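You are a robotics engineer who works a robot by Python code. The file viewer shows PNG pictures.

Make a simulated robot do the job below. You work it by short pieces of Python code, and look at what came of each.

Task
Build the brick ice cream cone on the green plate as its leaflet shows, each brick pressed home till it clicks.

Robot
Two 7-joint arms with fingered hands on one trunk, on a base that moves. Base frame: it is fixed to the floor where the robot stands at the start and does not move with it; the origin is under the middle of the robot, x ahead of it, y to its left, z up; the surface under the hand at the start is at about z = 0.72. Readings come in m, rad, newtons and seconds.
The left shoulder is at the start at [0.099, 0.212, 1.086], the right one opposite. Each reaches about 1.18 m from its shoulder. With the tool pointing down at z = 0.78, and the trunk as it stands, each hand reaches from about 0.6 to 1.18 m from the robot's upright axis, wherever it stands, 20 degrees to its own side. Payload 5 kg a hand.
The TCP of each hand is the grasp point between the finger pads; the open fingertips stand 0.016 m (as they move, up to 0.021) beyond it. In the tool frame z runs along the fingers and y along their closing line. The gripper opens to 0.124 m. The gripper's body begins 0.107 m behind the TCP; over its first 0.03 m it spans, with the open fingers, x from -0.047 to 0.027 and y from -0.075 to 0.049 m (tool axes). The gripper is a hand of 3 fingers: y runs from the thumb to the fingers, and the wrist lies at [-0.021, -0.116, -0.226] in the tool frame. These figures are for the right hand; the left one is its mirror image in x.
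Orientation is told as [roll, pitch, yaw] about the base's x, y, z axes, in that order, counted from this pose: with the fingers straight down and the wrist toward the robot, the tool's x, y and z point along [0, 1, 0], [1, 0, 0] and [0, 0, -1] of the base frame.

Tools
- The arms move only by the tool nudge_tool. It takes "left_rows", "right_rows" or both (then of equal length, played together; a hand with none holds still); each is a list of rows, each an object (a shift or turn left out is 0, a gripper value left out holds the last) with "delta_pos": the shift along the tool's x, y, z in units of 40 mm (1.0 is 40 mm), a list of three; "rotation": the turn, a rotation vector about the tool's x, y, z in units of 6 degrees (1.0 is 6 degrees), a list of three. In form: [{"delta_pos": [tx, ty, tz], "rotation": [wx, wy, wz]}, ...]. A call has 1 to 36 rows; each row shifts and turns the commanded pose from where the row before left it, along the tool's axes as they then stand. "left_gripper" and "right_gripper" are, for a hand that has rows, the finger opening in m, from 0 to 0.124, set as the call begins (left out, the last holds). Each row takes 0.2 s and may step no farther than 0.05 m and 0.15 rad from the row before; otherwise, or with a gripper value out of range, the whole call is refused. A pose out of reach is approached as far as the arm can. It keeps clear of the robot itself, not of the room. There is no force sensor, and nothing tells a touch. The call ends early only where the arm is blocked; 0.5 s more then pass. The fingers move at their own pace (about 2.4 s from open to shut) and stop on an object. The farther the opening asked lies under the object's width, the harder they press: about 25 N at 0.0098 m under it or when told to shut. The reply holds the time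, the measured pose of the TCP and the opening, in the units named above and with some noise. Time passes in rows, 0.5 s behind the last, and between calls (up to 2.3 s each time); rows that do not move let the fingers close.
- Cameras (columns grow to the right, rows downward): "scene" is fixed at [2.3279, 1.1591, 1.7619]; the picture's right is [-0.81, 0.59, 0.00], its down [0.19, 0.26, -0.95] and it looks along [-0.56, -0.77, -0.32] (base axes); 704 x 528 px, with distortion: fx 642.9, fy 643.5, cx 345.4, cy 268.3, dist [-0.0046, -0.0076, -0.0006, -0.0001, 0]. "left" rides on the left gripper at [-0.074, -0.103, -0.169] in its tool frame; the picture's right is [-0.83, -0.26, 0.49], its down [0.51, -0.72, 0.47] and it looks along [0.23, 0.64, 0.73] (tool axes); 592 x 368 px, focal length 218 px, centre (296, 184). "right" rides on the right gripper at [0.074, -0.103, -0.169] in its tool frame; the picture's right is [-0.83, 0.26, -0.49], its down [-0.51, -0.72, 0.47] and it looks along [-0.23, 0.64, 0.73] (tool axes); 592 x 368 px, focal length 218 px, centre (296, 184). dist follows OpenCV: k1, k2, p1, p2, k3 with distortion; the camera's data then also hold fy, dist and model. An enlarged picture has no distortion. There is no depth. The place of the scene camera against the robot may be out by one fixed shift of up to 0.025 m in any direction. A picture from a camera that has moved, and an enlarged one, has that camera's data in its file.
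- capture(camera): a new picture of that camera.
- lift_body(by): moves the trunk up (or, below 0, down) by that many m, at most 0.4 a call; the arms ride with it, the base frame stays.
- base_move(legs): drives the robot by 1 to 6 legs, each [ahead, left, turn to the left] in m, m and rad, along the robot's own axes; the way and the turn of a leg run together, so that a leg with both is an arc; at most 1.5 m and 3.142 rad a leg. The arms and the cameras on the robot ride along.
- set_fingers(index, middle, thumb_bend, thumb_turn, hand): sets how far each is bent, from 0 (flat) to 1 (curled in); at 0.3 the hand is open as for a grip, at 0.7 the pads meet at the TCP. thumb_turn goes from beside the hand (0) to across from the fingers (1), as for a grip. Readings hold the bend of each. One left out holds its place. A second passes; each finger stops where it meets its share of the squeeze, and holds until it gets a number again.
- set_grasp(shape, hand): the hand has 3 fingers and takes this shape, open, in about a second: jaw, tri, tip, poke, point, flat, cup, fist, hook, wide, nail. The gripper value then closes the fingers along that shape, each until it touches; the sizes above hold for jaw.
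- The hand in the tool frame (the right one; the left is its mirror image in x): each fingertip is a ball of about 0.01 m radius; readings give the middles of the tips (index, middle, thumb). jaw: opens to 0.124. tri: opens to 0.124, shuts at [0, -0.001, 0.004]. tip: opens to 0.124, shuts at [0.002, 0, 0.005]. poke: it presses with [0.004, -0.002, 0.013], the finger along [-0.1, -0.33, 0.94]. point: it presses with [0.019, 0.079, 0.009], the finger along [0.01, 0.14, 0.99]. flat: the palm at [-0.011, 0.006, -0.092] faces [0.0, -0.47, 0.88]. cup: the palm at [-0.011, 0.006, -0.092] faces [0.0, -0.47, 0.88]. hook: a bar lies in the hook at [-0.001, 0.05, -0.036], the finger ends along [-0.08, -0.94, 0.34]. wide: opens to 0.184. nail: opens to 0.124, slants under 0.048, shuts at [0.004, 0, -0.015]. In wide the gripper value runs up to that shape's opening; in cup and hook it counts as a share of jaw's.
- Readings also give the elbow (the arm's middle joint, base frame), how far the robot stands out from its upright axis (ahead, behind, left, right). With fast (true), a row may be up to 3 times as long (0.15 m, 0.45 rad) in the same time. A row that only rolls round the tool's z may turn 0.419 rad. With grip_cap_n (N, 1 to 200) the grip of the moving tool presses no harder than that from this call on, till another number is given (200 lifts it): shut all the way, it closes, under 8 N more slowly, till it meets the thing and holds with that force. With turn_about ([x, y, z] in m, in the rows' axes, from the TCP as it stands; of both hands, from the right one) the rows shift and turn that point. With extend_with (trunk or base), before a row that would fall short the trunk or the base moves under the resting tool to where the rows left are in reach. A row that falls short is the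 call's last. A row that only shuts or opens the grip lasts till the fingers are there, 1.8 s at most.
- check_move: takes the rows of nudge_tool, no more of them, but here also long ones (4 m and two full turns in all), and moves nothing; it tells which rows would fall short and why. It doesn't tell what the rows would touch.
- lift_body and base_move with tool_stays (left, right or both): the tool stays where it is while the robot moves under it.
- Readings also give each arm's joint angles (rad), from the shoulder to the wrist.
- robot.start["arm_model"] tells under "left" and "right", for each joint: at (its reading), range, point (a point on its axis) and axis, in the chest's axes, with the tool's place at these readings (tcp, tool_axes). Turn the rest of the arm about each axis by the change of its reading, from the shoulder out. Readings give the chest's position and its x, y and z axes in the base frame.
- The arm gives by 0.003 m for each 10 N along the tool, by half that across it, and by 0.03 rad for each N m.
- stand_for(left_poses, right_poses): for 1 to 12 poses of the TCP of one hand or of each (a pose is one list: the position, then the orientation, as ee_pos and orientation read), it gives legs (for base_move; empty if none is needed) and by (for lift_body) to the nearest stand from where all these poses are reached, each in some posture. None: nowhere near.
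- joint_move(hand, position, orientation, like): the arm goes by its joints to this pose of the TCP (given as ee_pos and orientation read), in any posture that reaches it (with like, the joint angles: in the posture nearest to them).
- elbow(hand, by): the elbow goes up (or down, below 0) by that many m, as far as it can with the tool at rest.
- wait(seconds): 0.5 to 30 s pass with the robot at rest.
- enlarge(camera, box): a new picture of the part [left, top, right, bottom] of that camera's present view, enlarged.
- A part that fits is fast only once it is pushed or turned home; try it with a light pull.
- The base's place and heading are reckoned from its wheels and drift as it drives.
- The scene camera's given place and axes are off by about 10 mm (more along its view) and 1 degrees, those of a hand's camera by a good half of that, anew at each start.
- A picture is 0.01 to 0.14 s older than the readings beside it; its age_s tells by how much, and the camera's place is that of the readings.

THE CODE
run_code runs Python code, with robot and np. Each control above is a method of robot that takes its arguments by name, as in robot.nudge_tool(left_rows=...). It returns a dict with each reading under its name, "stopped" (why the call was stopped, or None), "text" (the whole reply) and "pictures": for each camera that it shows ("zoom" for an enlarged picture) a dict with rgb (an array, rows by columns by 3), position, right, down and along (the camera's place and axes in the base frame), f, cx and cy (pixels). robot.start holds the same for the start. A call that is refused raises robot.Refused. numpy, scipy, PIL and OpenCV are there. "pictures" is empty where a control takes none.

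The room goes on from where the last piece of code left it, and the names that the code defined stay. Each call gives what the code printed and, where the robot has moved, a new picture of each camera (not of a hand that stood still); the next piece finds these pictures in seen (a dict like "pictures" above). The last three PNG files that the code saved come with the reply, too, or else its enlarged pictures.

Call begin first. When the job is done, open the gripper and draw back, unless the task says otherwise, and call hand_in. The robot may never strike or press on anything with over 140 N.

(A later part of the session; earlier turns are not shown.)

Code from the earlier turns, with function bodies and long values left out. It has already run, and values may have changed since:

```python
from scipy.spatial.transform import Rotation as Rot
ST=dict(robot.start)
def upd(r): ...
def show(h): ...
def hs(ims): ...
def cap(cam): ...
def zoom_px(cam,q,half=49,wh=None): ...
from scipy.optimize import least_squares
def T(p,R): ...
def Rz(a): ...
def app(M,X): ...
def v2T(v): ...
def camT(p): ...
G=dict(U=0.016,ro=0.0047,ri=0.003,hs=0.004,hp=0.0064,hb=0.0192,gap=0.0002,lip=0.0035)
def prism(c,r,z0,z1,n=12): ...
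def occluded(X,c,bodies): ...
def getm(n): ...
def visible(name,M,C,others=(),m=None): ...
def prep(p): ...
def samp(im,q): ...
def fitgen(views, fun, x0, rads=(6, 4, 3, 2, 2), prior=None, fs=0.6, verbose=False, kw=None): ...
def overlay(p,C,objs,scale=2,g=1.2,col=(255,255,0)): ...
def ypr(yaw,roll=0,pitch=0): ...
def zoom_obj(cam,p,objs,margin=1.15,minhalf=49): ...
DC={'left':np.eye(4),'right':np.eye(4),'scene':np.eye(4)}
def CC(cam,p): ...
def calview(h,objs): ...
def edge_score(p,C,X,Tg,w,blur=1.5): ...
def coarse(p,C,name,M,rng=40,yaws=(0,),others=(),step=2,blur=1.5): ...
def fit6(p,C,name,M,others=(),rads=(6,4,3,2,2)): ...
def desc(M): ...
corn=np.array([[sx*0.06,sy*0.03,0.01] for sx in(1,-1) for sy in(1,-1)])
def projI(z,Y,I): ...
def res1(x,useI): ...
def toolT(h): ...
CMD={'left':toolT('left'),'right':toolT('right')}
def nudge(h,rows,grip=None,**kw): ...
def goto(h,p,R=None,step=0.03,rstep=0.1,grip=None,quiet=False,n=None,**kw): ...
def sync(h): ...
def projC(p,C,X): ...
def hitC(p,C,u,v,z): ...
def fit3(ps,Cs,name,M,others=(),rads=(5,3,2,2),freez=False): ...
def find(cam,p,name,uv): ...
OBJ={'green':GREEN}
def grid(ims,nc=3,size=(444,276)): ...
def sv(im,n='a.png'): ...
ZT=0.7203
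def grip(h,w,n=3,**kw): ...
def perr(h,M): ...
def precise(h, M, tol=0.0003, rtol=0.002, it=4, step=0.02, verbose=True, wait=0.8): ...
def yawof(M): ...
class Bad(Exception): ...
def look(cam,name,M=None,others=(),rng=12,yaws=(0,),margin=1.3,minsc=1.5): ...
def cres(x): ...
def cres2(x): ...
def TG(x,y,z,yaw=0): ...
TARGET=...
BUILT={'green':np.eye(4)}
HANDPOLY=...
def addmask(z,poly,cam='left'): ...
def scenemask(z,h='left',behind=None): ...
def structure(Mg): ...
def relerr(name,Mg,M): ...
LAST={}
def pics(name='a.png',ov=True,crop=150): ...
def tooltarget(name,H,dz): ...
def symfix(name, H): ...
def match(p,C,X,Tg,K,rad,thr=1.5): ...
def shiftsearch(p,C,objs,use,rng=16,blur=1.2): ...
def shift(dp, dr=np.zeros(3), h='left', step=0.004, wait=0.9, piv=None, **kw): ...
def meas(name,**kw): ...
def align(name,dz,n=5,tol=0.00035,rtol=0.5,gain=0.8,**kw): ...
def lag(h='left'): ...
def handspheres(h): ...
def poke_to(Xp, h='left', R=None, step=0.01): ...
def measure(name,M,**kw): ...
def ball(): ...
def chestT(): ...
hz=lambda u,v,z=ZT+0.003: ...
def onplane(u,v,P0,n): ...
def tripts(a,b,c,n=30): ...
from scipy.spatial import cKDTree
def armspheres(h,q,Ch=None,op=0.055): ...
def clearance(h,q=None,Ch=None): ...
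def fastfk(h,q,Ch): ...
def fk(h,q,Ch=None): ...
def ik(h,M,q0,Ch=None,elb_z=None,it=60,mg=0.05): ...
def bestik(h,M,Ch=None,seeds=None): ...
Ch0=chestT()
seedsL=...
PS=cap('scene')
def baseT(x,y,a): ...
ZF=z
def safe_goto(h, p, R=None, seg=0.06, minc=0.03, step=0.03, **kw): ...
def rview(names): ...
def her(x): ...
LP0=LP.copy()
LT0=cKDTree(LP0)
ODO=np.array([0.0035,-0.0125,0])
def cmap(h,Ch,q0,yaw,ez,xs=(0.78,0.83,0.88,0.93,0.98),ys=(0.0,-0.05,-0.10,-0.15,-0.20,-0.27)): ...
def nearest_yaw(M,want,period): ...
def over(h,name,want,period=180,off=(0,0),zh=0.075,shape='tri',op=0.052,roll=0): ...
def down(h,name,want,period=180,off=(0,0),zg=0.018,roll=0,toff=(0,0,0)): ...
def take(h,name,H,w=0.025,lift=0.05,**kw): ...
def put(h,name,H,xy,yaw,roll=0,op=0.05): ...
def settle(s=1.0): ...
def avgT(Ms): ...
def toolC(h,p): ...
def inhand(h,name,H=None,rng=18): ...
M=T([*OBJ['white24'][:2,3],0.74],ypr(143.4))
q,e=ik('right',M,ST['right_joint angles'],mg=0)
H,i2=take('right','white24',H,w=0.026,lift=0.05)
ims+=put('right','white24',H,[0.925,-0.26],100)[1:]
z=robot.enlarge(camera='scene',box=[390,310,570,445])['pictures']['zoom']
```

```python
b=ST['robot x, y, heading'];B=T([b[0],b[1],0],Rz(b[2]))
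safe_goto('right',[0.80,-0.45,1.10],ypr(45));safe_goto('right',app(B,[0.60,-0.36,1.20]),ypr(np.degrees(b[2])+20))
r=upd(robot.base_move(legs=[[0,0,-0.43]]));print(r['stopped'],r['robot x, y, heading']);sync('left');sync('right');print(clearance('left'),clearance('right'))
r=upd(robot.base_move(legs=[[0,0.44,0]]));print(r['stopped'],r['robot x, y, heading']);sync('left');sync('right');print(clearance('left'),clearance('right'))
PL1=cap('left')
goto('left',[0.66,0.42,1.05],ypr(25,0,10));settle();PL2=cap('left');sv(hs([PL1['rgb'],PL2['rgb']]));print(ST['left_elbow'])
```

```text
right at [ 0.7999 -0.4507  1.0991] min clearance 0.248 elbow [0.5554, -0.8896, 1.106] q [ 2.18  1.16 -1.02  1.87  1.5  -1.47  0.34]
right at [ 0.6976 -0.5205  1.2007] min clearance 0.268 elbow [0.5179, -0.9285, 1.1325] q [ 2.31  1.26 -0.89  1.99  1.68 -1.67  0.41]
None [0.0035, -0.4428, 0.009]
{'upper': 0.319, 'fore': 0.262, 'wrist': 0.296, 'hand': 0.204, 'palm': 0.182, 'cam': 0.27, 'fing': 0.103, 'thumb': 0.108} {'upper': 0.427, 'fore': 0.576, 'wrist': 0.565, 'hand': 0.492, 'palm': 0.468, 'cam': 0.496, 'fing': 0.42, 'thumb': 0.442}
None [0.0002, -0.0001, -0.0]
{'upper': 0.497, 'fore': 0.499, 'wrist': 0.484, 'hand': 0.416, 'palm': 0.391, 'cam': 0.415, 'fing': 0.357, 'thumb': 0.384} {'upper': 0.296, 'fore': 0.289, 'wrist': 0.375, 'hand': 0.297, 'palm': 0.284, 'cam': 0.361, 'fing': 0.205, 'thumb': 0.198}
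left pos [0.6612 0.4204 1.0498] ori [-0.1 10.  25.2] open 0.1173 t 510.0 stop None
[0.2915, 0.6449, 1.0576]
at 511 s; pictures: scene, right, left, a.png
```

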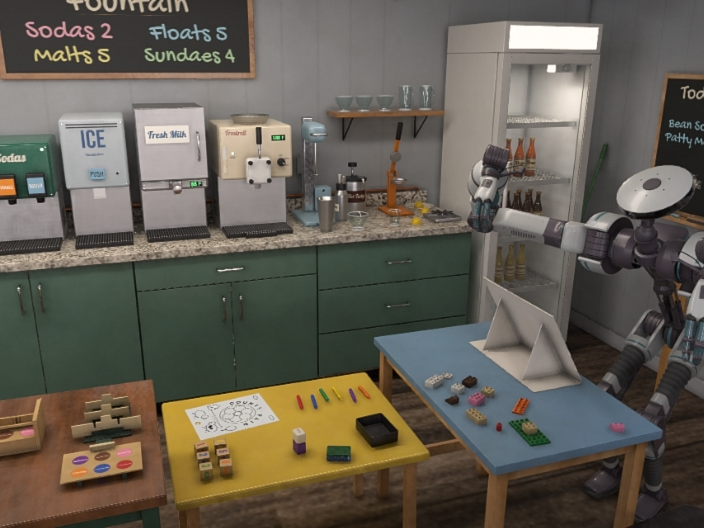

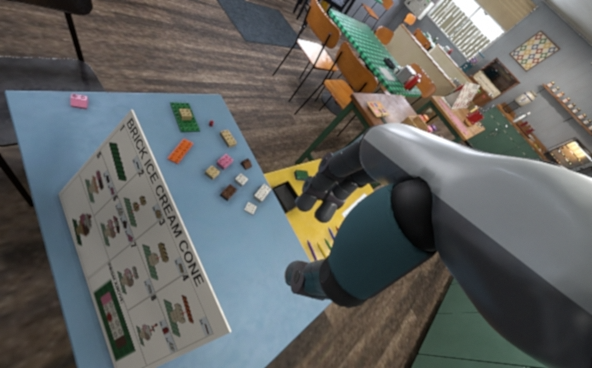

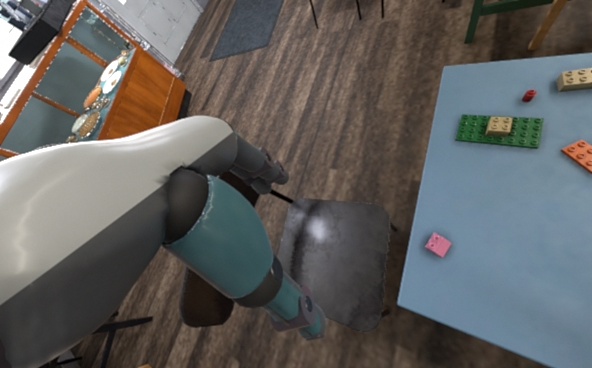

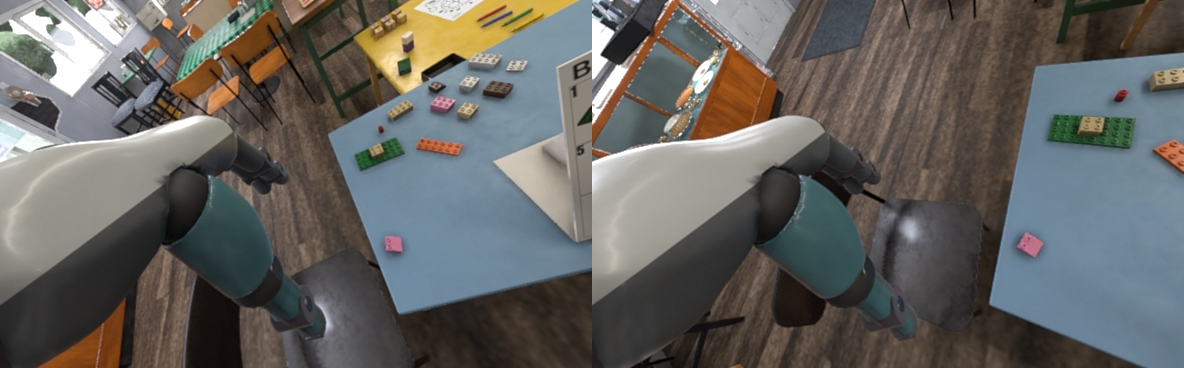

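```python
C=CC('left',PL2)
for uv in((293,200),(388,207),(378,328),(325,318)): print('seat',hitC(PL2,C,*uv,0.45))
for z_ in(0.8,0.9):
  for uv in((183,318),(186,270)): print('back top',z_,hitC(PL2,C,*uv,z_))
print('back low',hitC(PL2,C,228,320,0.62),hitC(PL2,C,257,198,0.62))
print('front legs',hitC(PL2,C,398,231,0),hitC(PL2,C,390,312,0))
PS=cap('scene');C=CC('scene',ZF)
for z_ in(0.8,0.85,0.9): print('scene back',z_,hitC(ZF,C,645,461,z_))
LT=LT0
for b in((0.1,0.1,-15),(0.14,0.08,-20),(0.14,0.15,-20)):
    Ch=baseT(*b)@Ch0;print(b)
    for n,xyz,y in(('whiteP',(0.85,-0.264,0.715),-68.5),('white24',(0.921,-0.248,0.74),-79),('brownS',(0.958,-0.132,0.74),-4),('brown23',(0.829,-0.177,0.74),-79),('tanB',(0.832,-0.093,0.74),-80),('pinkS',(0.68,0.269,0.74),-35),('pinkS',(0.68,0.269,0.74),145),('plate',(0.906,0.13,0.76),-21),('plate',(0.906,0.13,0.88),-21)):
        q,e=ik('left',T(xyz,ypr(y)),seedsL[2],Ch,0.93);c=clearance('left',q,Ch);print('  ',n,round(e,3),min(c,key=c.get),min(c.values()),fk('left',q,Ch)[0][3].round(2),q.round(2))
```

```text
seat [0.8953 0.7147 0.45  ]
seat [0.8332 0.3528 0.45  ]
seat [0.4742 0.4211 0.45  ]
seat [0.4821 0.5831 0.45  ]
back top 0.8 [0.5109 0.8232 0.8   ]
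back top 0.8 [0.6175 0.8452 0.8   ]
back top 0.9 [0.539  0.7067 0.9   ]
back top 0.9 [0.6209 0.7236 0.9   ]
back low [0.476  0.8375 0.62  ] [0.8604 0.7736 0.62  ]
front legs [0.8209 0.3384 0.    ] [0.4537 0.419  0.    ]
scene back 0.8 [0.97   0.6099 0.8   ]
scene back 0.85 [1.0412 0.6372 0.85  ]
scene back 0.9 [1.1125 0.6645 0.9   ]
(0.1, 0.1, -15)
   whiteP 0.0 fore 0.068 [0.7  0.28 0.93] [ 1.84  0.32 -1.36  1.47  1.1  -0.99  0.2 ]
   white24 0.0 fore 0.103 [0.7  0.25 0.93] [ 1.84  0.27 -1.21  1.23  1.32 -1.06 -0.28]
   brownS 0.0 fore 0.086 [0.7  0.32 0.93] [ 1.83  0.4  -1.29  1.52  0.61 -1.47  1.25]
   brown23 0.0 fore 0.09 [0.7  0.36 0.93] [ 1.81  0.49 -1.29  1.64  1.26 -1.03 -0.04]
   tanB 0.0 cam 0.078 [0.68 0.44 0.93] [ 1.77  0.65 -1.25  1.75  1.32 -1.04 -0.13]
   pinkS 0.001 cam 0.228 [0.35 0.72 0.93] [ 0.3   1.24  0.12  2.46  0.91 -1.1   0.5 ]
   pinkS 0.0 wrist 0.15 [0.61 0.6  1.02] [ 1.96  1.05 -1.55  2.06  1.79 -1.96 -2.41]
   plate 0.0 cam 0.139 [0.59 0.58 0.93] [ 1.59  0.97 -1.02  1.97  0.81 -1.26  0.82]
   plate 0.0 cam 0.142 [0.61 0.55 0.93] [ 1.61  0.89 -0.77  1.99  0.9  -1.52  0.71]
(0.14, 0.08, -20)
   whiteP 0.0 fore 0.089 [0.76 0.29 0.93] [ 1.82  0.49 -1.37  1.68  1.03 -1.01  0.35]
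   white24 0.0 fore 0.134 [0.76 0.28 0.93] [ 1.81  0.47 -1.23  1.47  1.29 -1.04 -0.12]
   brownS 0.0 fore 0.103 [0.75 0.33 0.93] [ 1.8   0.58 -1.28  1.73  0.61 -1.53  1.34]
   brown23 0.0 cam 0.092 [0.74 0.37 0.93] [ 1.77  0.67 -1.27  1.84  1.2  -1.03  0.08]
   tanB 0.0 cam 0.078 [0.71 0.45 0.93] [ 1.7   0.83 -1.19  1.93  1.27 -1.03 -0.03]
   pinkS 0.033 cam 0.242 [0.34 0.7  0.95] [-0.26  1.14  0.67  2.46  1.05 -1.    0.34]
   pinkS 0.0 wrist 0.15 [0.62 0.6  1.02] [ 1.79  1.25 -1.4   2.22  1.77 -1.96 -2.37]
   plate 0.0 cam 0.139 [0.61 0.58 0.93] [ 1.34  1.13 -0.79  2.12  0.8  -1.28  0.85]
   plate 0.0 cam 0.142 [0.63 0.56 0.93] [ 1.42  1.06 -0.57  2.15  0.94 -1.54  0.76]
(0.14, 0.15, -20)
   whiteP 0.0 fore 0.09 [0.76 0.29 0.93] [ 1.84  0.35 -1.38  1.53  1.02 -1.01  0.35]
   white24 0.0 fore 0.134 [0.76 0.28 0.93] [ 1.83  0.33 -1.23  1.33  1.25 -1.04 -0.12]
   brownS 0.0 fore 0.106 [0.76 0.33 0.93] [ 1.82  0.43 -1.3   1.6   0.6  -1.55  1.36]
   brown23 0.0 cam 0.092 [0.76 0.38 0.93] [ 1.81  0.53 -1.3   1.72  1.17 -1.04  0.12]
   tanB 0.0 cam 0.078 [0.74 0.46 0.93] [ 1.76  0.69 -1.26  1.84  1.23 -1.03  0.04]
   pinkS 0.047 cam 0.239 [0.45 0.76 0.97] [ 0.16  1.32  0.19  2.46  0.94 -1.02  0.61]
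   pinkS 0.0 wrist 0.15 [0.67 0.62 0.99] [ 1.8   1.09 -1.39  2.18  1.81 -1.96 -2.23]
   plate 0.0 cam 0.139 [0.65 0.6  0.93] [ 1.53  1.02 -0.99  2.09  0.75 -1.33  0.96]
   plate 0.0 cam 0.142 [0.68 0.58 0.93] [ 1.57  0.94 -0.74  2.12  0.88 -1.59  0.85]
at 513 s; pictures: none, as the robot has not moved
```

```python
safe_goto('left',[0.74,0.26,0.86],ypr(-25));settle()
old={n:OBJ[n].copy() for n in OBJ};ims=[]
for n in('pinkS','orange'):
    M_,im=look('left',n,rng=60,yaws=(-2,0,2),margin=2.0);print('   shift',((M_-old[n])[:2,3]*1000).round(1),round(yawof(M_)-yawof(old[n]),2));OBJ[n]=M_;ims.append(im)
for y in(55,70,-110,-125):
    for Ch in(chestT(),baseT(0.1,0.1,-15)@Ch0):
        q,e=ik('left',T([0.77,0.21,0.74],ypr(y)),ST['left_joint angles'],Ch,0.93);c=clearance('left',q,Ch);print(y,round(e,3),min(c,key=c.get),min(c.values()),fk('left',q,Ch)[0][3].round(2),q.round(2))
ims.append(over('left','pinkS',-35,360,off=(-0.003,0),shape='tip'))
H,i2=down('left','pinkS',-35,360,off=(-0.003,0),zg=0.0175);ims+=i2[1:]
sv(grid(ims,2,(592,368)))
```

```text
left at [0.7411 0.2613 0.8605] min clearance 0.219 elbow [0.326, 0.6085, 0.963] q [ 1.6   1.06 -0.83  2.    1.16 -1.26  0.37]
pinkS [683.14 262.4  720.3 ] [   0.     0.  -125.7] 3.69 194 0.44 0.86 | z-free [682.9 262.3 721.5] 0.3
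   shift [ 3.7 -6.6] -0.59
orange [808.31  12.05 720.3 ] [ 0.   0.  24.5] 2.85 554 0.36 0.82 | z-free [808.9  11.3 719.2] 0.34
   shift [ 0.8 -8.1] -0.6
55 0.0 wrist 0.067 [0.45 0.5  0.93] [ 1.75  0.72 -1.25  1.87  0.64 -1.93  1.89]
55 0.0 wrist 0.067 [0.63 0.56 1.03] [ 2.02  0.97 -1.66  2.21  0.94 -1.95  2.43]
70 0.0 wrist 0.058 [0.48 0.49 0.99] [ 1.95  0.69 -1.49  1.79  0.87 -1.96  2.23]
70 0.0 wrist 0.058 [0.65 0.54 1.06] [ 2.16  0.9  -1.81  2.14  1.15 -1.95  2.72]
-110 0.0 fing 0.17 [0.44 0.51 0.93] [ 1.72  0.75 -1.05  1.41  1.83 -1.54 -1.35]
-110 0.0 fing 0.17 [0.53 0.64 0.93] [ 1.37  1.11 -0.8   1.91  1.81 -1.34 -1.05]
-125 0.0 fing 0.172 [0.46 0.49 0.93] [ 1.74  0.68 -1.05  1.33  1.83 -1.71 -1.57]
-125 0.0 fing 0.172 [0.55 0.62 0.93] [ 1.46  1.06 -0.88  1.84  1.87 -1.48 -1.28]
left at [0.6853 0.2656 0.7948] min clearance 0.222 elbow [0.2713, 0.6382, 0.9642] q [ 1.47  1.17 -0.85  2.08  1.24 -1.08  0.19]
pinkS [682.98 262.88 720.3 ] [   0.      0.   -125.39] 3.5 187 0.35 0.82 | z-free [683.1 262.9 720.2] 0.35
pinkS [682.34 261.8  720.3 ] [   0.      0.   -125.56] 3.5 180 0.44 0.76 | z-free [681.9 261.8 720.9] 0.35
pinkS [684.18 261.93 720.3 ] [   0.      0.   -125.45] 3.79 194 0.49 0.77 | z-free [683.9 261.9 720.7] 0.37
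   in tool [-2.41  2.14 16.09] [-179.48   -0.23  179.87] {'upper': 0.486, 'fore': 0.294, 'wrist': 0.279, 'hand': 0.24, 'palm': 0.227, 'cam': 0.224, 'fing': 0.224, 'thumb': 0.26}
at 530 s; pictures: scene, left, a.png
```

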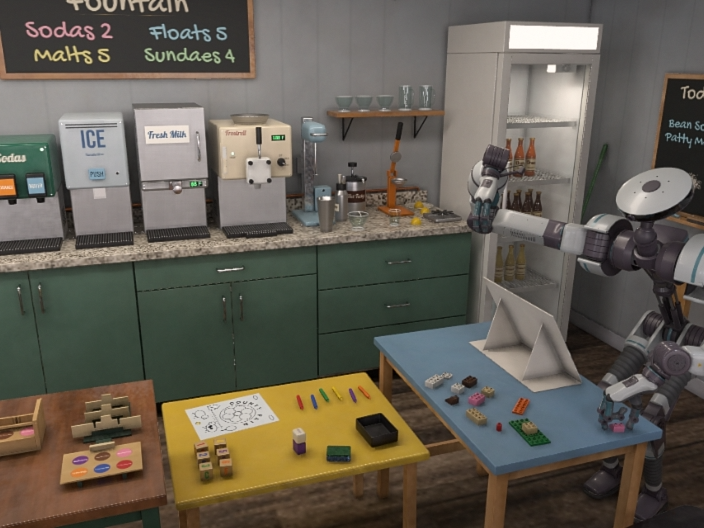

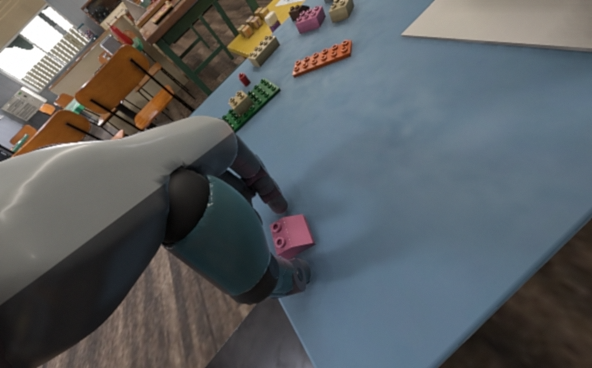

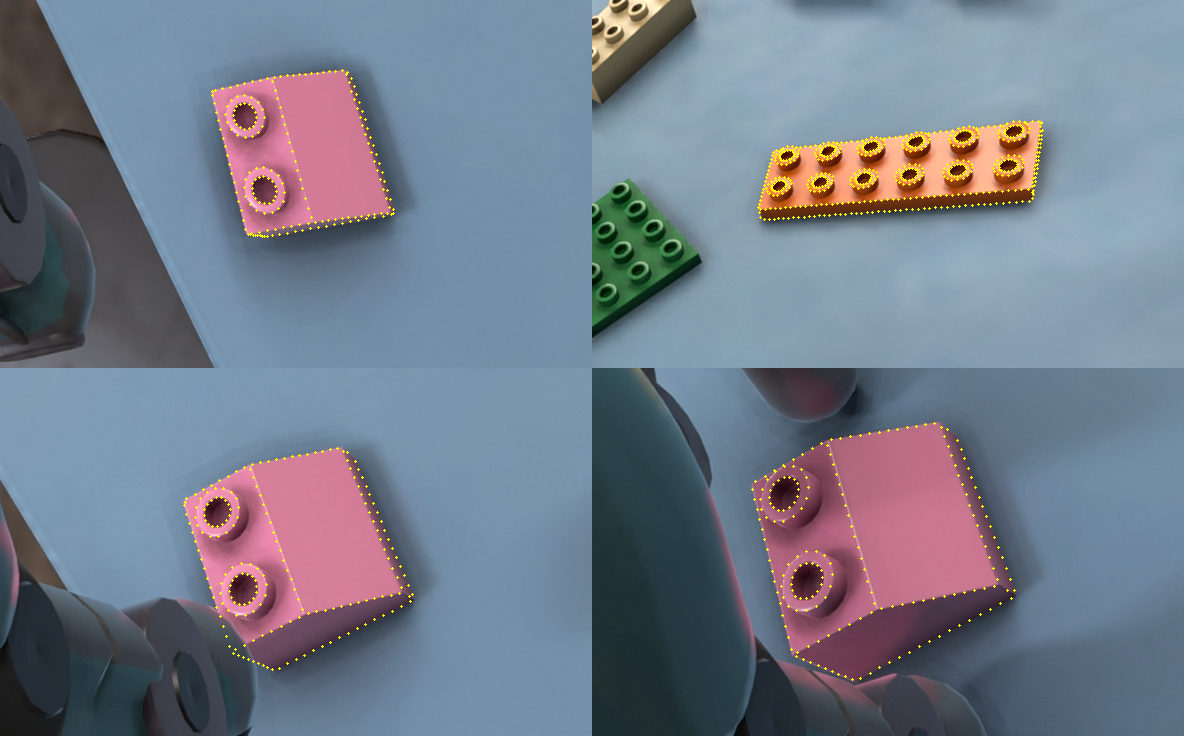

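```python
LT=cKDTree(LP0+[0.001,-0.007,0])
H,ims=take('left','pinkS',H,w=0.026,lift=0.04)
ims+=put('left','pinkS',H,[0.772,0.215],45)[1:]
safe_goto('left',[0.76,0.27,0.95],ypr(-10))
r=upd(robot.base_move(legs=[[0.0,0.09,0],[0.11,0,0],[0,0,-0.28]]));print(r['stopped'],r['robot x, y, heading'],r['stands out']);sync('left');sync('right');print(clearance('left'),clearance('right'));show('left')
sv(grid(ims,3,(592,368)))
```

```text
inhand pinkS [-2.54  2.42 17.79] [-0.6  -0.11  1.24] sc 3.32 168 0.41 0.77
inhand pinkS [-2.55  2.74 18.65] [ 0.32 -0.56  0.39] sc 3.37 170 0.31 0.84
   opening 0.028 world [683.88 262.28 757.84] [   0.3    -0.64 -127.07]
left at [0.7689 0.2165 0.7921] min clearance 0.097 elbow [0.4309, 0.4899, 0.8824] q [ 1.59  0.69 -0.92  1.93  0.52 -2.    1.54]
inhand pinkS [-3.04  1.78 17.38] [ 0.51  0.85 -0.57] sc 2.97 166 0.46 0.75
   put z -0.0009 {'upper': 0.394, 'fore': 0.107, 'wrist': 0.092, 'hand': 0.107, 'palm': 0.187, 'cam': 0.119, 'fing': 0.26, 'thumb': 0.195}
pinkS [773.24 212.6  720.3 ] [  0.     0.   -46.05] 3.48 175 0.38 0.79 | z-free [773.2 212.6 720.2] 0.39
left at [0.7601 0.2696 0.9499] min clearance 0.231 elbow [0.3682, 0.588, 0.9715] q [ 1.71  0.97 -0.73  1.98  1.07 -1.53  0.6 ]
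None [0.1117, 0.089, -0.278] [0.823, 0.297, 0.689, 0.747]
{'upper': 0.366, 'fore': 0.281, 'wrist': 0.266, 'hand': 0.255, 'palm': 0.26, 'cam': 0.196, 'fing': 0.298, 'thumb': 0.254} {'upper': 0.31, 'fore': 0.317, 'wrist': 0.382, 'hand': 0.3, 'palm': 0.288, 'cam': 0.36, 'fing': 0.212, 'thumb': 0.201}
left pos [0.9172 0.14   0.9486] ori [  0.   -0.1 -26.1] open 0.0488 t 554.2 stop None
at 554 s; pictures: scene, right, left, a.png
```

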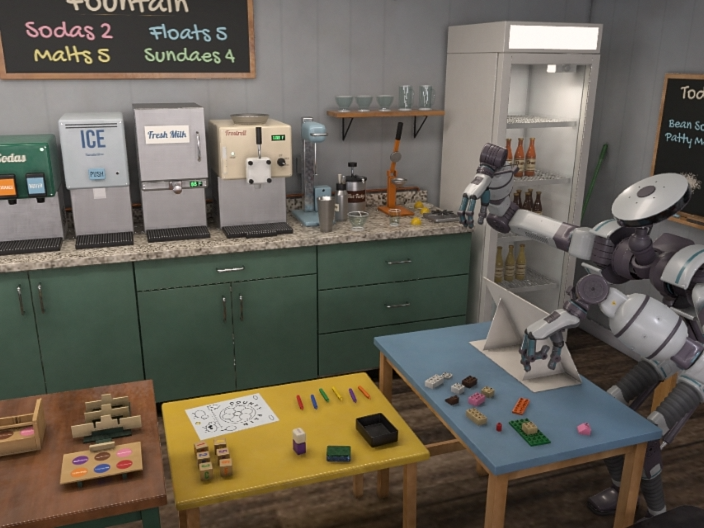

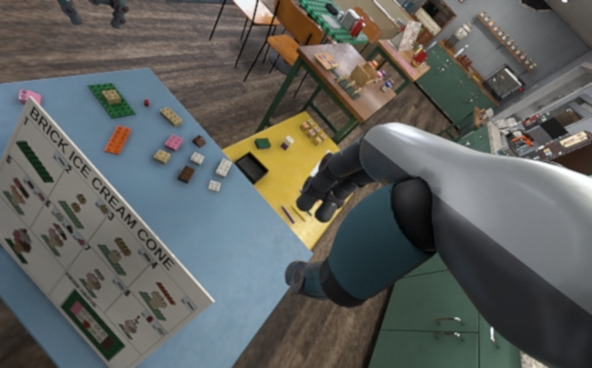

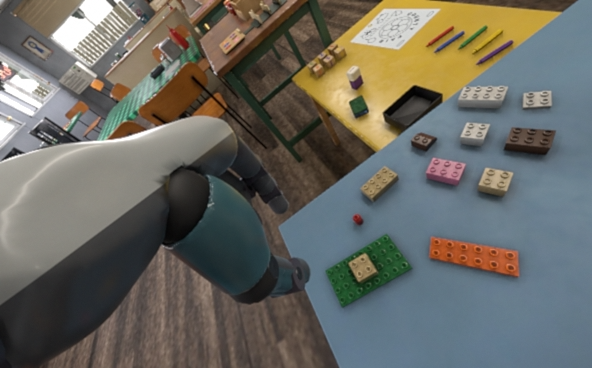

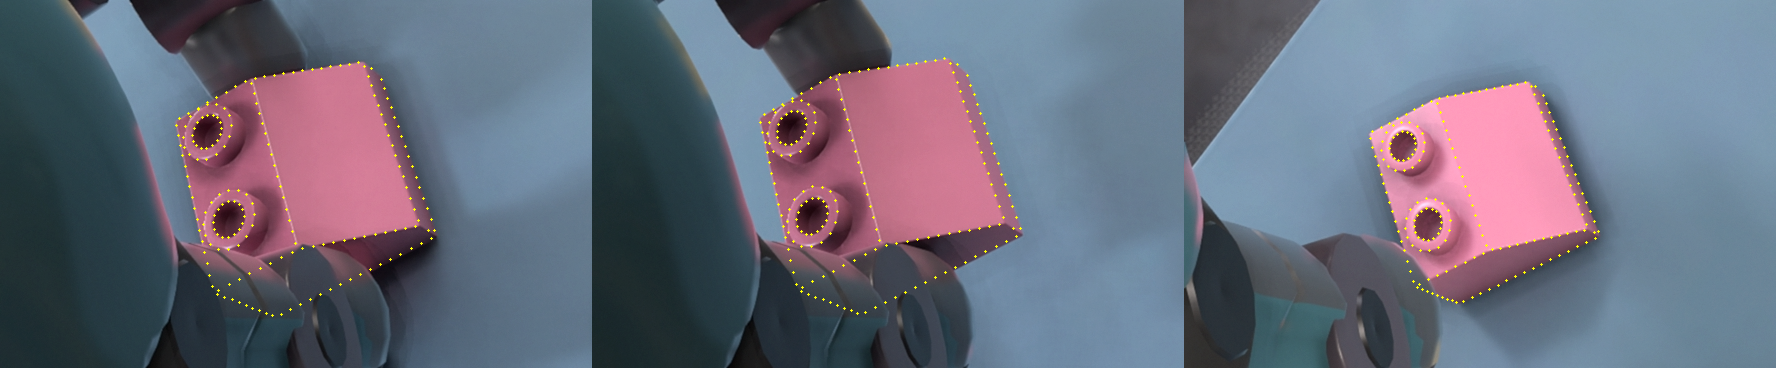

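```python
safe_goto('left',[0.91,0.13,0.88],ypr(-30));settle()
ref={n:old[n].copy() for n in('green','orange','tan24')};new={};ims=[]
for n in ref:
    new[n],im=look('left',n,ref[n],rng=50,yaws=(-2,-1,0,1),margin=1.5,others=[('tanA',ref['green']@TARGET['tanA'])] if n=='green' else ());ims.append(im)
def f_(x):
    D=T([x[0],x[1],0],Rz(x[2]));return np.concatenate([(app(D@ref[n],corn)-app(new[n],corn)).ravel()*(2 if n=='green' else 1) for n in ref])*1000
s=least_squares(f_,np.zeros(3));DR=T([s.x[0],s.x[1],0],Rz(s.x[2]));print(desc(DR),s.fun.std())
DCs0=DC['scene'].copy();Cs=camT(PS);DC['scene']=np.linalg.inv(Cs)@DR@Cs@DCs0
LT=cKDTree(app(DR,LP0))
OBJ.update(new);OBJ['red']=DR@old['red']
for n in('tanB','pink23','brown23','white22','white24','whiteP','brownS'): OBJ[n]=DR@T(-ODO,np.eye(3))@old[n]
for n in('red','tanB','pink23','brown23','white22','brownS'):
    g_=OBJ[n];OBJ[n],im=look('left',n,rng=24,yaws=(-2,0,2),margin=1.5);ims.append(im);print('    ',((OBJ[n]-g_)[:3,3]*1000).round(1))
sv(grid(ims,3))
HANDPOLY['tip']=HANDPOLY['grip']
del BUILT['tanA'];measure('tanA',OBJ['green']@TARGET['tanA'],poly='open');BUILT['tanA']=TARGET['tanA'];pics('b.png')
```

```text
left at [0.9093 0.1312 0.8803] min clearance 0.158 elbow [0.6076, 0.5616, 0.9413] q [ 1.59  0.98 -0.75  2.    1.02 -1.42  0.56]
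green [908.3  122.28 720.29] [  -0.01    0.02 -111.5 ] 2.52 1099 0.2 0.94 | z-free [908.2 122.3 720.5] 0.19
orange [809.05  12.77 720.3 ] [ 0.    0.   24.74] 3.66 566 0.24 0.9 | z-free [809.   12.8 720.4] 0.24
tan24 [977.43 -20.81 720.3 ] [ 0.    0.   78.98] 3.47 427 0.21 0.87 | z-free [978.  -21.2 719.4] 0.19
[ 1.65 -4.89  0.  ] [ 0.   0.  -0.2] 0.33955255041264465
red [967.84  59.56 720.3 ] [ 0.    0.   23.31] 3.9 82 0.37 0.77 | z-free [971.2  58.6 714.7] 0.79
     [1.4 0.1 0. ]
tanB [ 833.75 -102.69  720.3 ] [  0.     0.   100.14] 3.53 239 0.43 0.79 | z-free [ 834.  -103.9  718.5] 0.32
     [-0.1 -1.5  0. ]
pink23 [897.49 -91.95 720.3 ] [   0.      0.   -170.14] 3.19 338 0.37 0.83 | z-free [898.1 -93.1 718.6] 0.22
     [-1.7 -1.5  0. ]
brown23 [ 829.2  -185.86  720.3 ] [   0.      0.   -169.02] 3.61 305 0.63 0.57 | z-free [ 829.4 -187.8  718.3] 0.46
     [-0.5 -0.7  0. ]
white22 [ 895.11 -175.78  720.3 ] [  0.     0.   100.28] 3.29 230 0.41 0.75 | z-free [ 895.9 -177.8  718.2] 0.27
     [-0.9 -0.8  0. ]
brownS [ 960.31 -138.78  720.3 ] [  0.     0.   -93.98] 3.23 199 0.42 0.75 | z-free [ 962.  -141.2  717.2] 0.26
     [1.3 1.2 0. ]
tanA err [-0.06  0.05 -0.06] deg [0.12 0.09 0.08] | H [ -8.6   3.2 153.9] | plate [908.5 122.3 720.3] -111.53  | cam [ 0.3 -0.1 -0.3] | sc 3.5 3.6 Hs:1064/0.17 Hp:251/0.17 Ss:977/0.33 Sp:221/0.33
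at 556 s; pictures: scene, left, a.png, b.png
```

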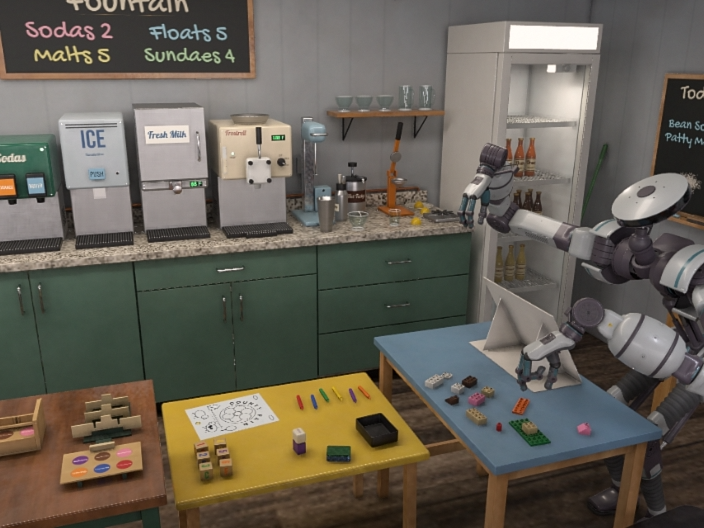

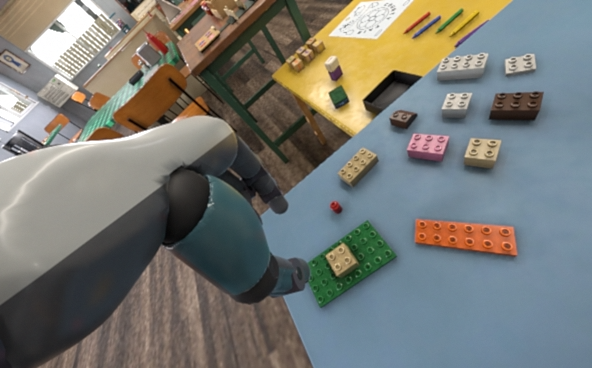

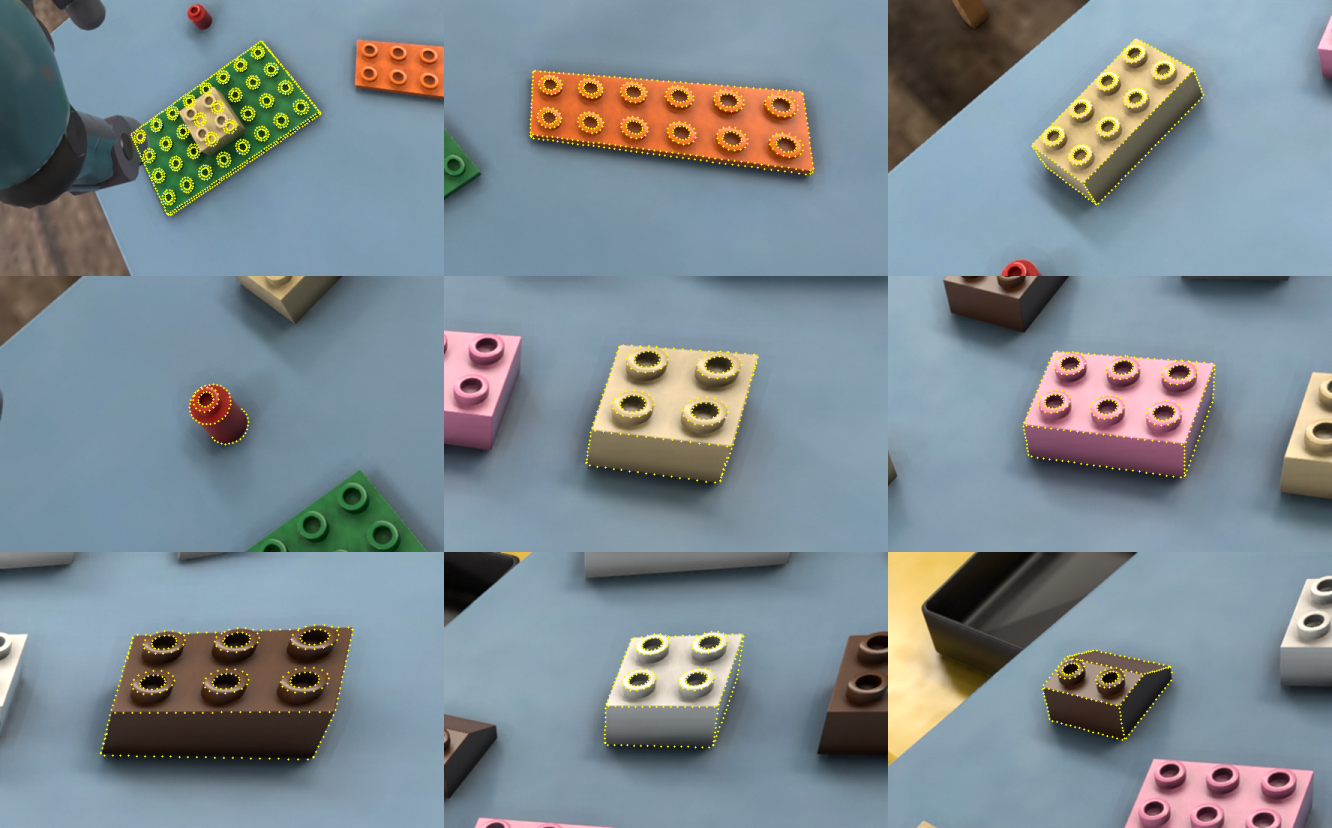

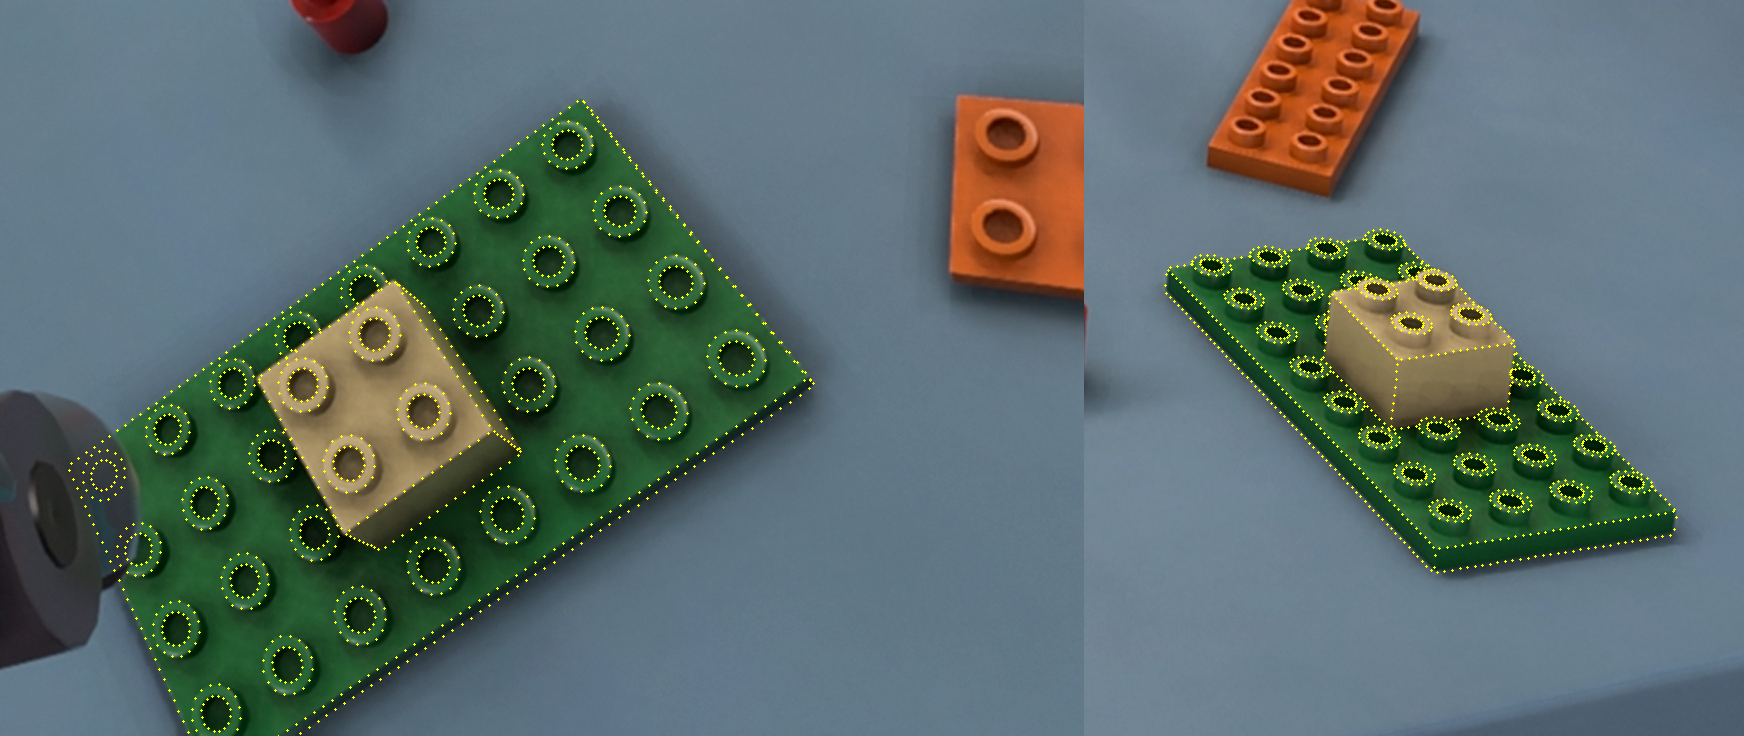

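```python
def measure(name,M=None,poly='grip',h='left',rads=(5,4,3,2,2),tilt=False,half=None,usescene=True,rng=16,quiet=False,H=None):
    Mg=OBJ['green'];p=cap(h);C0=CC(h,p);Tl=toolC(h,p)
    if M is None: M=Tl@(LAST['H'] if H is None else H)
    ps=cap('scene');cs=(M[:3,3]+Mg[:3,3])/2+[0,0,0.008];z2=zoom_px('scene',projC(ps,CC('scene',ps),cs[None])[0],58);scenemask(z2,h,M[:3,3]);C2=CC('scene',z2)
    o=structure(Mg)+[(name,M)];nb=len(o)-1
    s0,sc0,d0=shiftsearch(z2,C2,o,[0],14,blur=0.8)
    if np.abs(s0).max()>1.5:
        a=C2[:3,2];d0=d0-a*d0[2]/a[2];Mg=T(d0,np.eye(3))@Mg
    q=projC(p,C0,np.vstack([app(M,getm(name)['P'][::5]),app(Mg,[[0.064,0.032,0.006],[0.064,-0.032,0],[0,-0.032,0]])]))
    lo=q.min(0);hi=q.max(0);lo[0]=max(lo[0],255);z1=zoom_px(h,(lo+hi)/2,half or max(60,(hi[0]-lo[0])/2+6,((hi[1]-lo[1])/2+3)*592/368))
    if poly: addmask(z1,HANDPOLY[poly],h)
    C1=CC(h,z1);piv=T(M[:3,3],np.eye(3));pivi=np.linalg.inv(piv)
    o=structure(Mg)+[(name,M)];x0=np.zeros(18)
    s1,sc1,d1=shiftsearch(z1,C1,o,range(nb),rng);s2,sc2,d2=shiftsearch(z1,C1,o,[nb],rng)
    x0[3:6]=-d1;x0[9:12]=d2
    def parts(x):
        Mg2=T([Mg[0,3]+x[0],Mg[1,3]+x[1],ZT+x[15]],Rot.from_rotvec([x[16],x[17],0]).as_matrix()@Rz(np.radians(yawof(Mg))+x[2]))
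        D=piv@v2T(x[3:9])@pivi
        return Mg2,D@C1,D@piv@v2T(x[9:15])@pivi@M
    def fun(x):
        Mg2,C,M2=parts(x);o=[(n,m,True) for n,m in structure(Mg2)]+[(name,M2,True)]
        return ([C,C2],[o,o],None) if usescene else ([C],[o],None)
    sg=np.r_[0.005,0.005,0.05,[0.0015]*3,[0.006]*3,[0.003]*3,[0.05]*3,(0.003 if tilt else 1e-5),[0.05 if tilt else 1e-4]*2]
    x,info=fitgen([z1,z2] if usescene else [z1],fun,x0,rads,prior=lambda x:x/sg*0.7)
    Mg2,C,M2=parts(x);OBJ['green']=Mg2
    dp,dr=relerr(name,Mg2,M2);D=C@np.linalg.inv(C1)
    H=np.linalg.inv(D@Tl)@M2
    LAST.update(z1=z1,z2=z2,C1=C,C2=C2,objs=structure(Mg2)+[(name,M2)],M=M2,H=H,D=D,dp=dp,dr=dr,info=info,tool=D@Tl,sc=(sc1,sc2),rawtool=toolT(h)[:3,3])
    st={};i0=0
    for d in info['data']:
        n=len(d[3]);st.setdefault((d[0],d[2]==name),[]).append(abs(info['r'][i0:i0+n]));i0+=n
    st=' '.join('%s%s:%d/%.2f'%('HS'[k[0]],'p' if k[1] else 's',len(np.concatenate(v)),np.median(np.concatenate(v)) if len(np.concatenate(v)) else -1) for k,v in st.items())
    if not quiet: print('%s err'%name,(dp*1000).round(2),'deg',np.degrees(dr).round(2),'| H',(H[:3,3]*1000).round(1),'| plate',(Mg2[:2,3]*1000).round(1),round(yawof(Mg2),2),(np.degrees(x[16:18]).round(2) if tilt else ''),'| lag',lag(),'| sc %.1f %.1f'%(sc1,sc2),st)
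    return dp,dr
def meas(name,**kw): return measure(name,None,**kw)
def top_z(): return max((OBJ['green']@M)[2,3]+getm(n)['h']+G['hs'] for n,M in BUILT.items())
def bring(name,H,dz=0.012,**kw):
    H=symfix(name,H);zs=max(top_z()+0.03+H[2,3],0.80);Tt=tooltarget(name,H,0.03);zs=max(zs,Tt[2,3])
    p=CMD['left'][:3,3]
    if p[2]<zs-0.002: safe_goto('left',[p[0],p[1],zs])
    safe_goto('left',[Tt[0,3],Tt[1,3],zs],Tt[:3,:3]);settle(0.6)
    precise('left',tooltarget(name,H,0.025),it=1,step=0.01,verbose=False);dp,dr=measure(name,H=H,**kw)
    shift(-(dp-[0,0,dz]),-dr*0.9);return meas(name,**kw)
def retreat(z=None):
    p=CMD['left'][:3,3];z=z or top_z()+0.06
    if p[2]<z: goto('left',[p[0],p[1],z],step=0.015,quiet=True)
safe_goto('left',[0.86,-0.02,0.84],ypr(-65))
ims=[over('left','tanB',-80,90)]
H,i2=down('left','tanB',-80,90,zg=0.0175,toff=(-0.0003,0.0015,0));ims+=i2[1:]
H,i2=take('left','tanB',H,w=0.023,lift=0.05);ims+=i2[1:]
sv(grid(ims,3,(592,368)),'b.png')
bring('tanB',H);pics()
```

```text
left at [ 0.8603 -0.0187  0.8413] min clearance 0.075 elbow [0.6579, 0.4713, 0.9085] q [ 1.64  0.76 -0.87  1.91  1.21 -1.32  0.09]
left at [ 0.8345 -0.1014  0.7955] min clearance 0.054 elbow [0.6737, 0.4028, 0.8812] q [ 1.63  0.61 -0.93  1.81  1.24 -1.29 -0.13]
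tanB [ 832.48 -102.73  720.3 ] [  0.     0.   100.13] 3.36 234 0.3 0.92 | z-free [ 832.3 -102.6  720.7] 0.33
tanB [ 832.45 -102.85  720.3 ] [  0.     0.   100.02] 3.36 230 0.39 0.88 | z-free [ 832.4 -102.8  720.4] 0.4
tanB [ 833.73 -103.51  720.3 ] [  0.    0.  100.1] 3.59 245 0.33 0.85 | z-free [ 833.7 -103.4  720.4] 0.35
   in tool [ 0.6   3.45 17.29] [-179.77   -0.28  -90.38] {'upper': 0.285, 'fore': 0.119, 'wrist': 0.112, 'hand': 0.127, 'palm': 0.162, 'cam': 0.079, 'fing': 0.147, 'thumb': 0.12}
inhand tanB [-1.2   0.98 16.65] [ 0.75 -0.28 -0.94] sc 3.18 147 0.39 0.79
inhand tanB [-1.21  1.09 16.93] [-0.29 -0.34  0.26] sc 3.44 149 0.32 0.86
   opening 0.0276 world [ 832.34 -100.69  770.06] [  0.61  -0.47 100.78]
left at [ 0.8341 -0.1003  0.8009] min clearance 0.053 elbow [0.6739, 0.4035, 0.8855] q [ 1.63  0.61 -0.93  1.81  1.25 -1.3  -0.14]
left at [0.909  0.1243 0.8007] min clearance 0.056 elbow [0.5957, 0.5562, 0.9073] q [ 1.47  0.95 -0.78  2.02  0.82 -1.39  0.71]
tanB err [-0.26 -1.51 25.19] deg [-0.15  1.59 -0.19] | H [-0.9  0.5 16.7] | plate [908.5 122.3] -111.51  | lag [ 1.4 -0.3  0.4] | sc 3.5 3.0 Hs:754/0.27 Hp:150/0.24 Ss:1158/0.36 Sp:143/0.38
tanB err [ 0.28  0.55 11.3 ] deg [ 0.6  -1.03  0.59] | H [-1.2  0.6 16.6] | plate [908.4 122.2] -111.54  | lag [ 1.  -0.4  0.4] | sc 3.5 3.2 Hs:688/0.27 Hp:148/0.25 Ss:992/0.39 Sp:144/0.35
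at 582 s; pictures: scene, left, b.png, a.png
```

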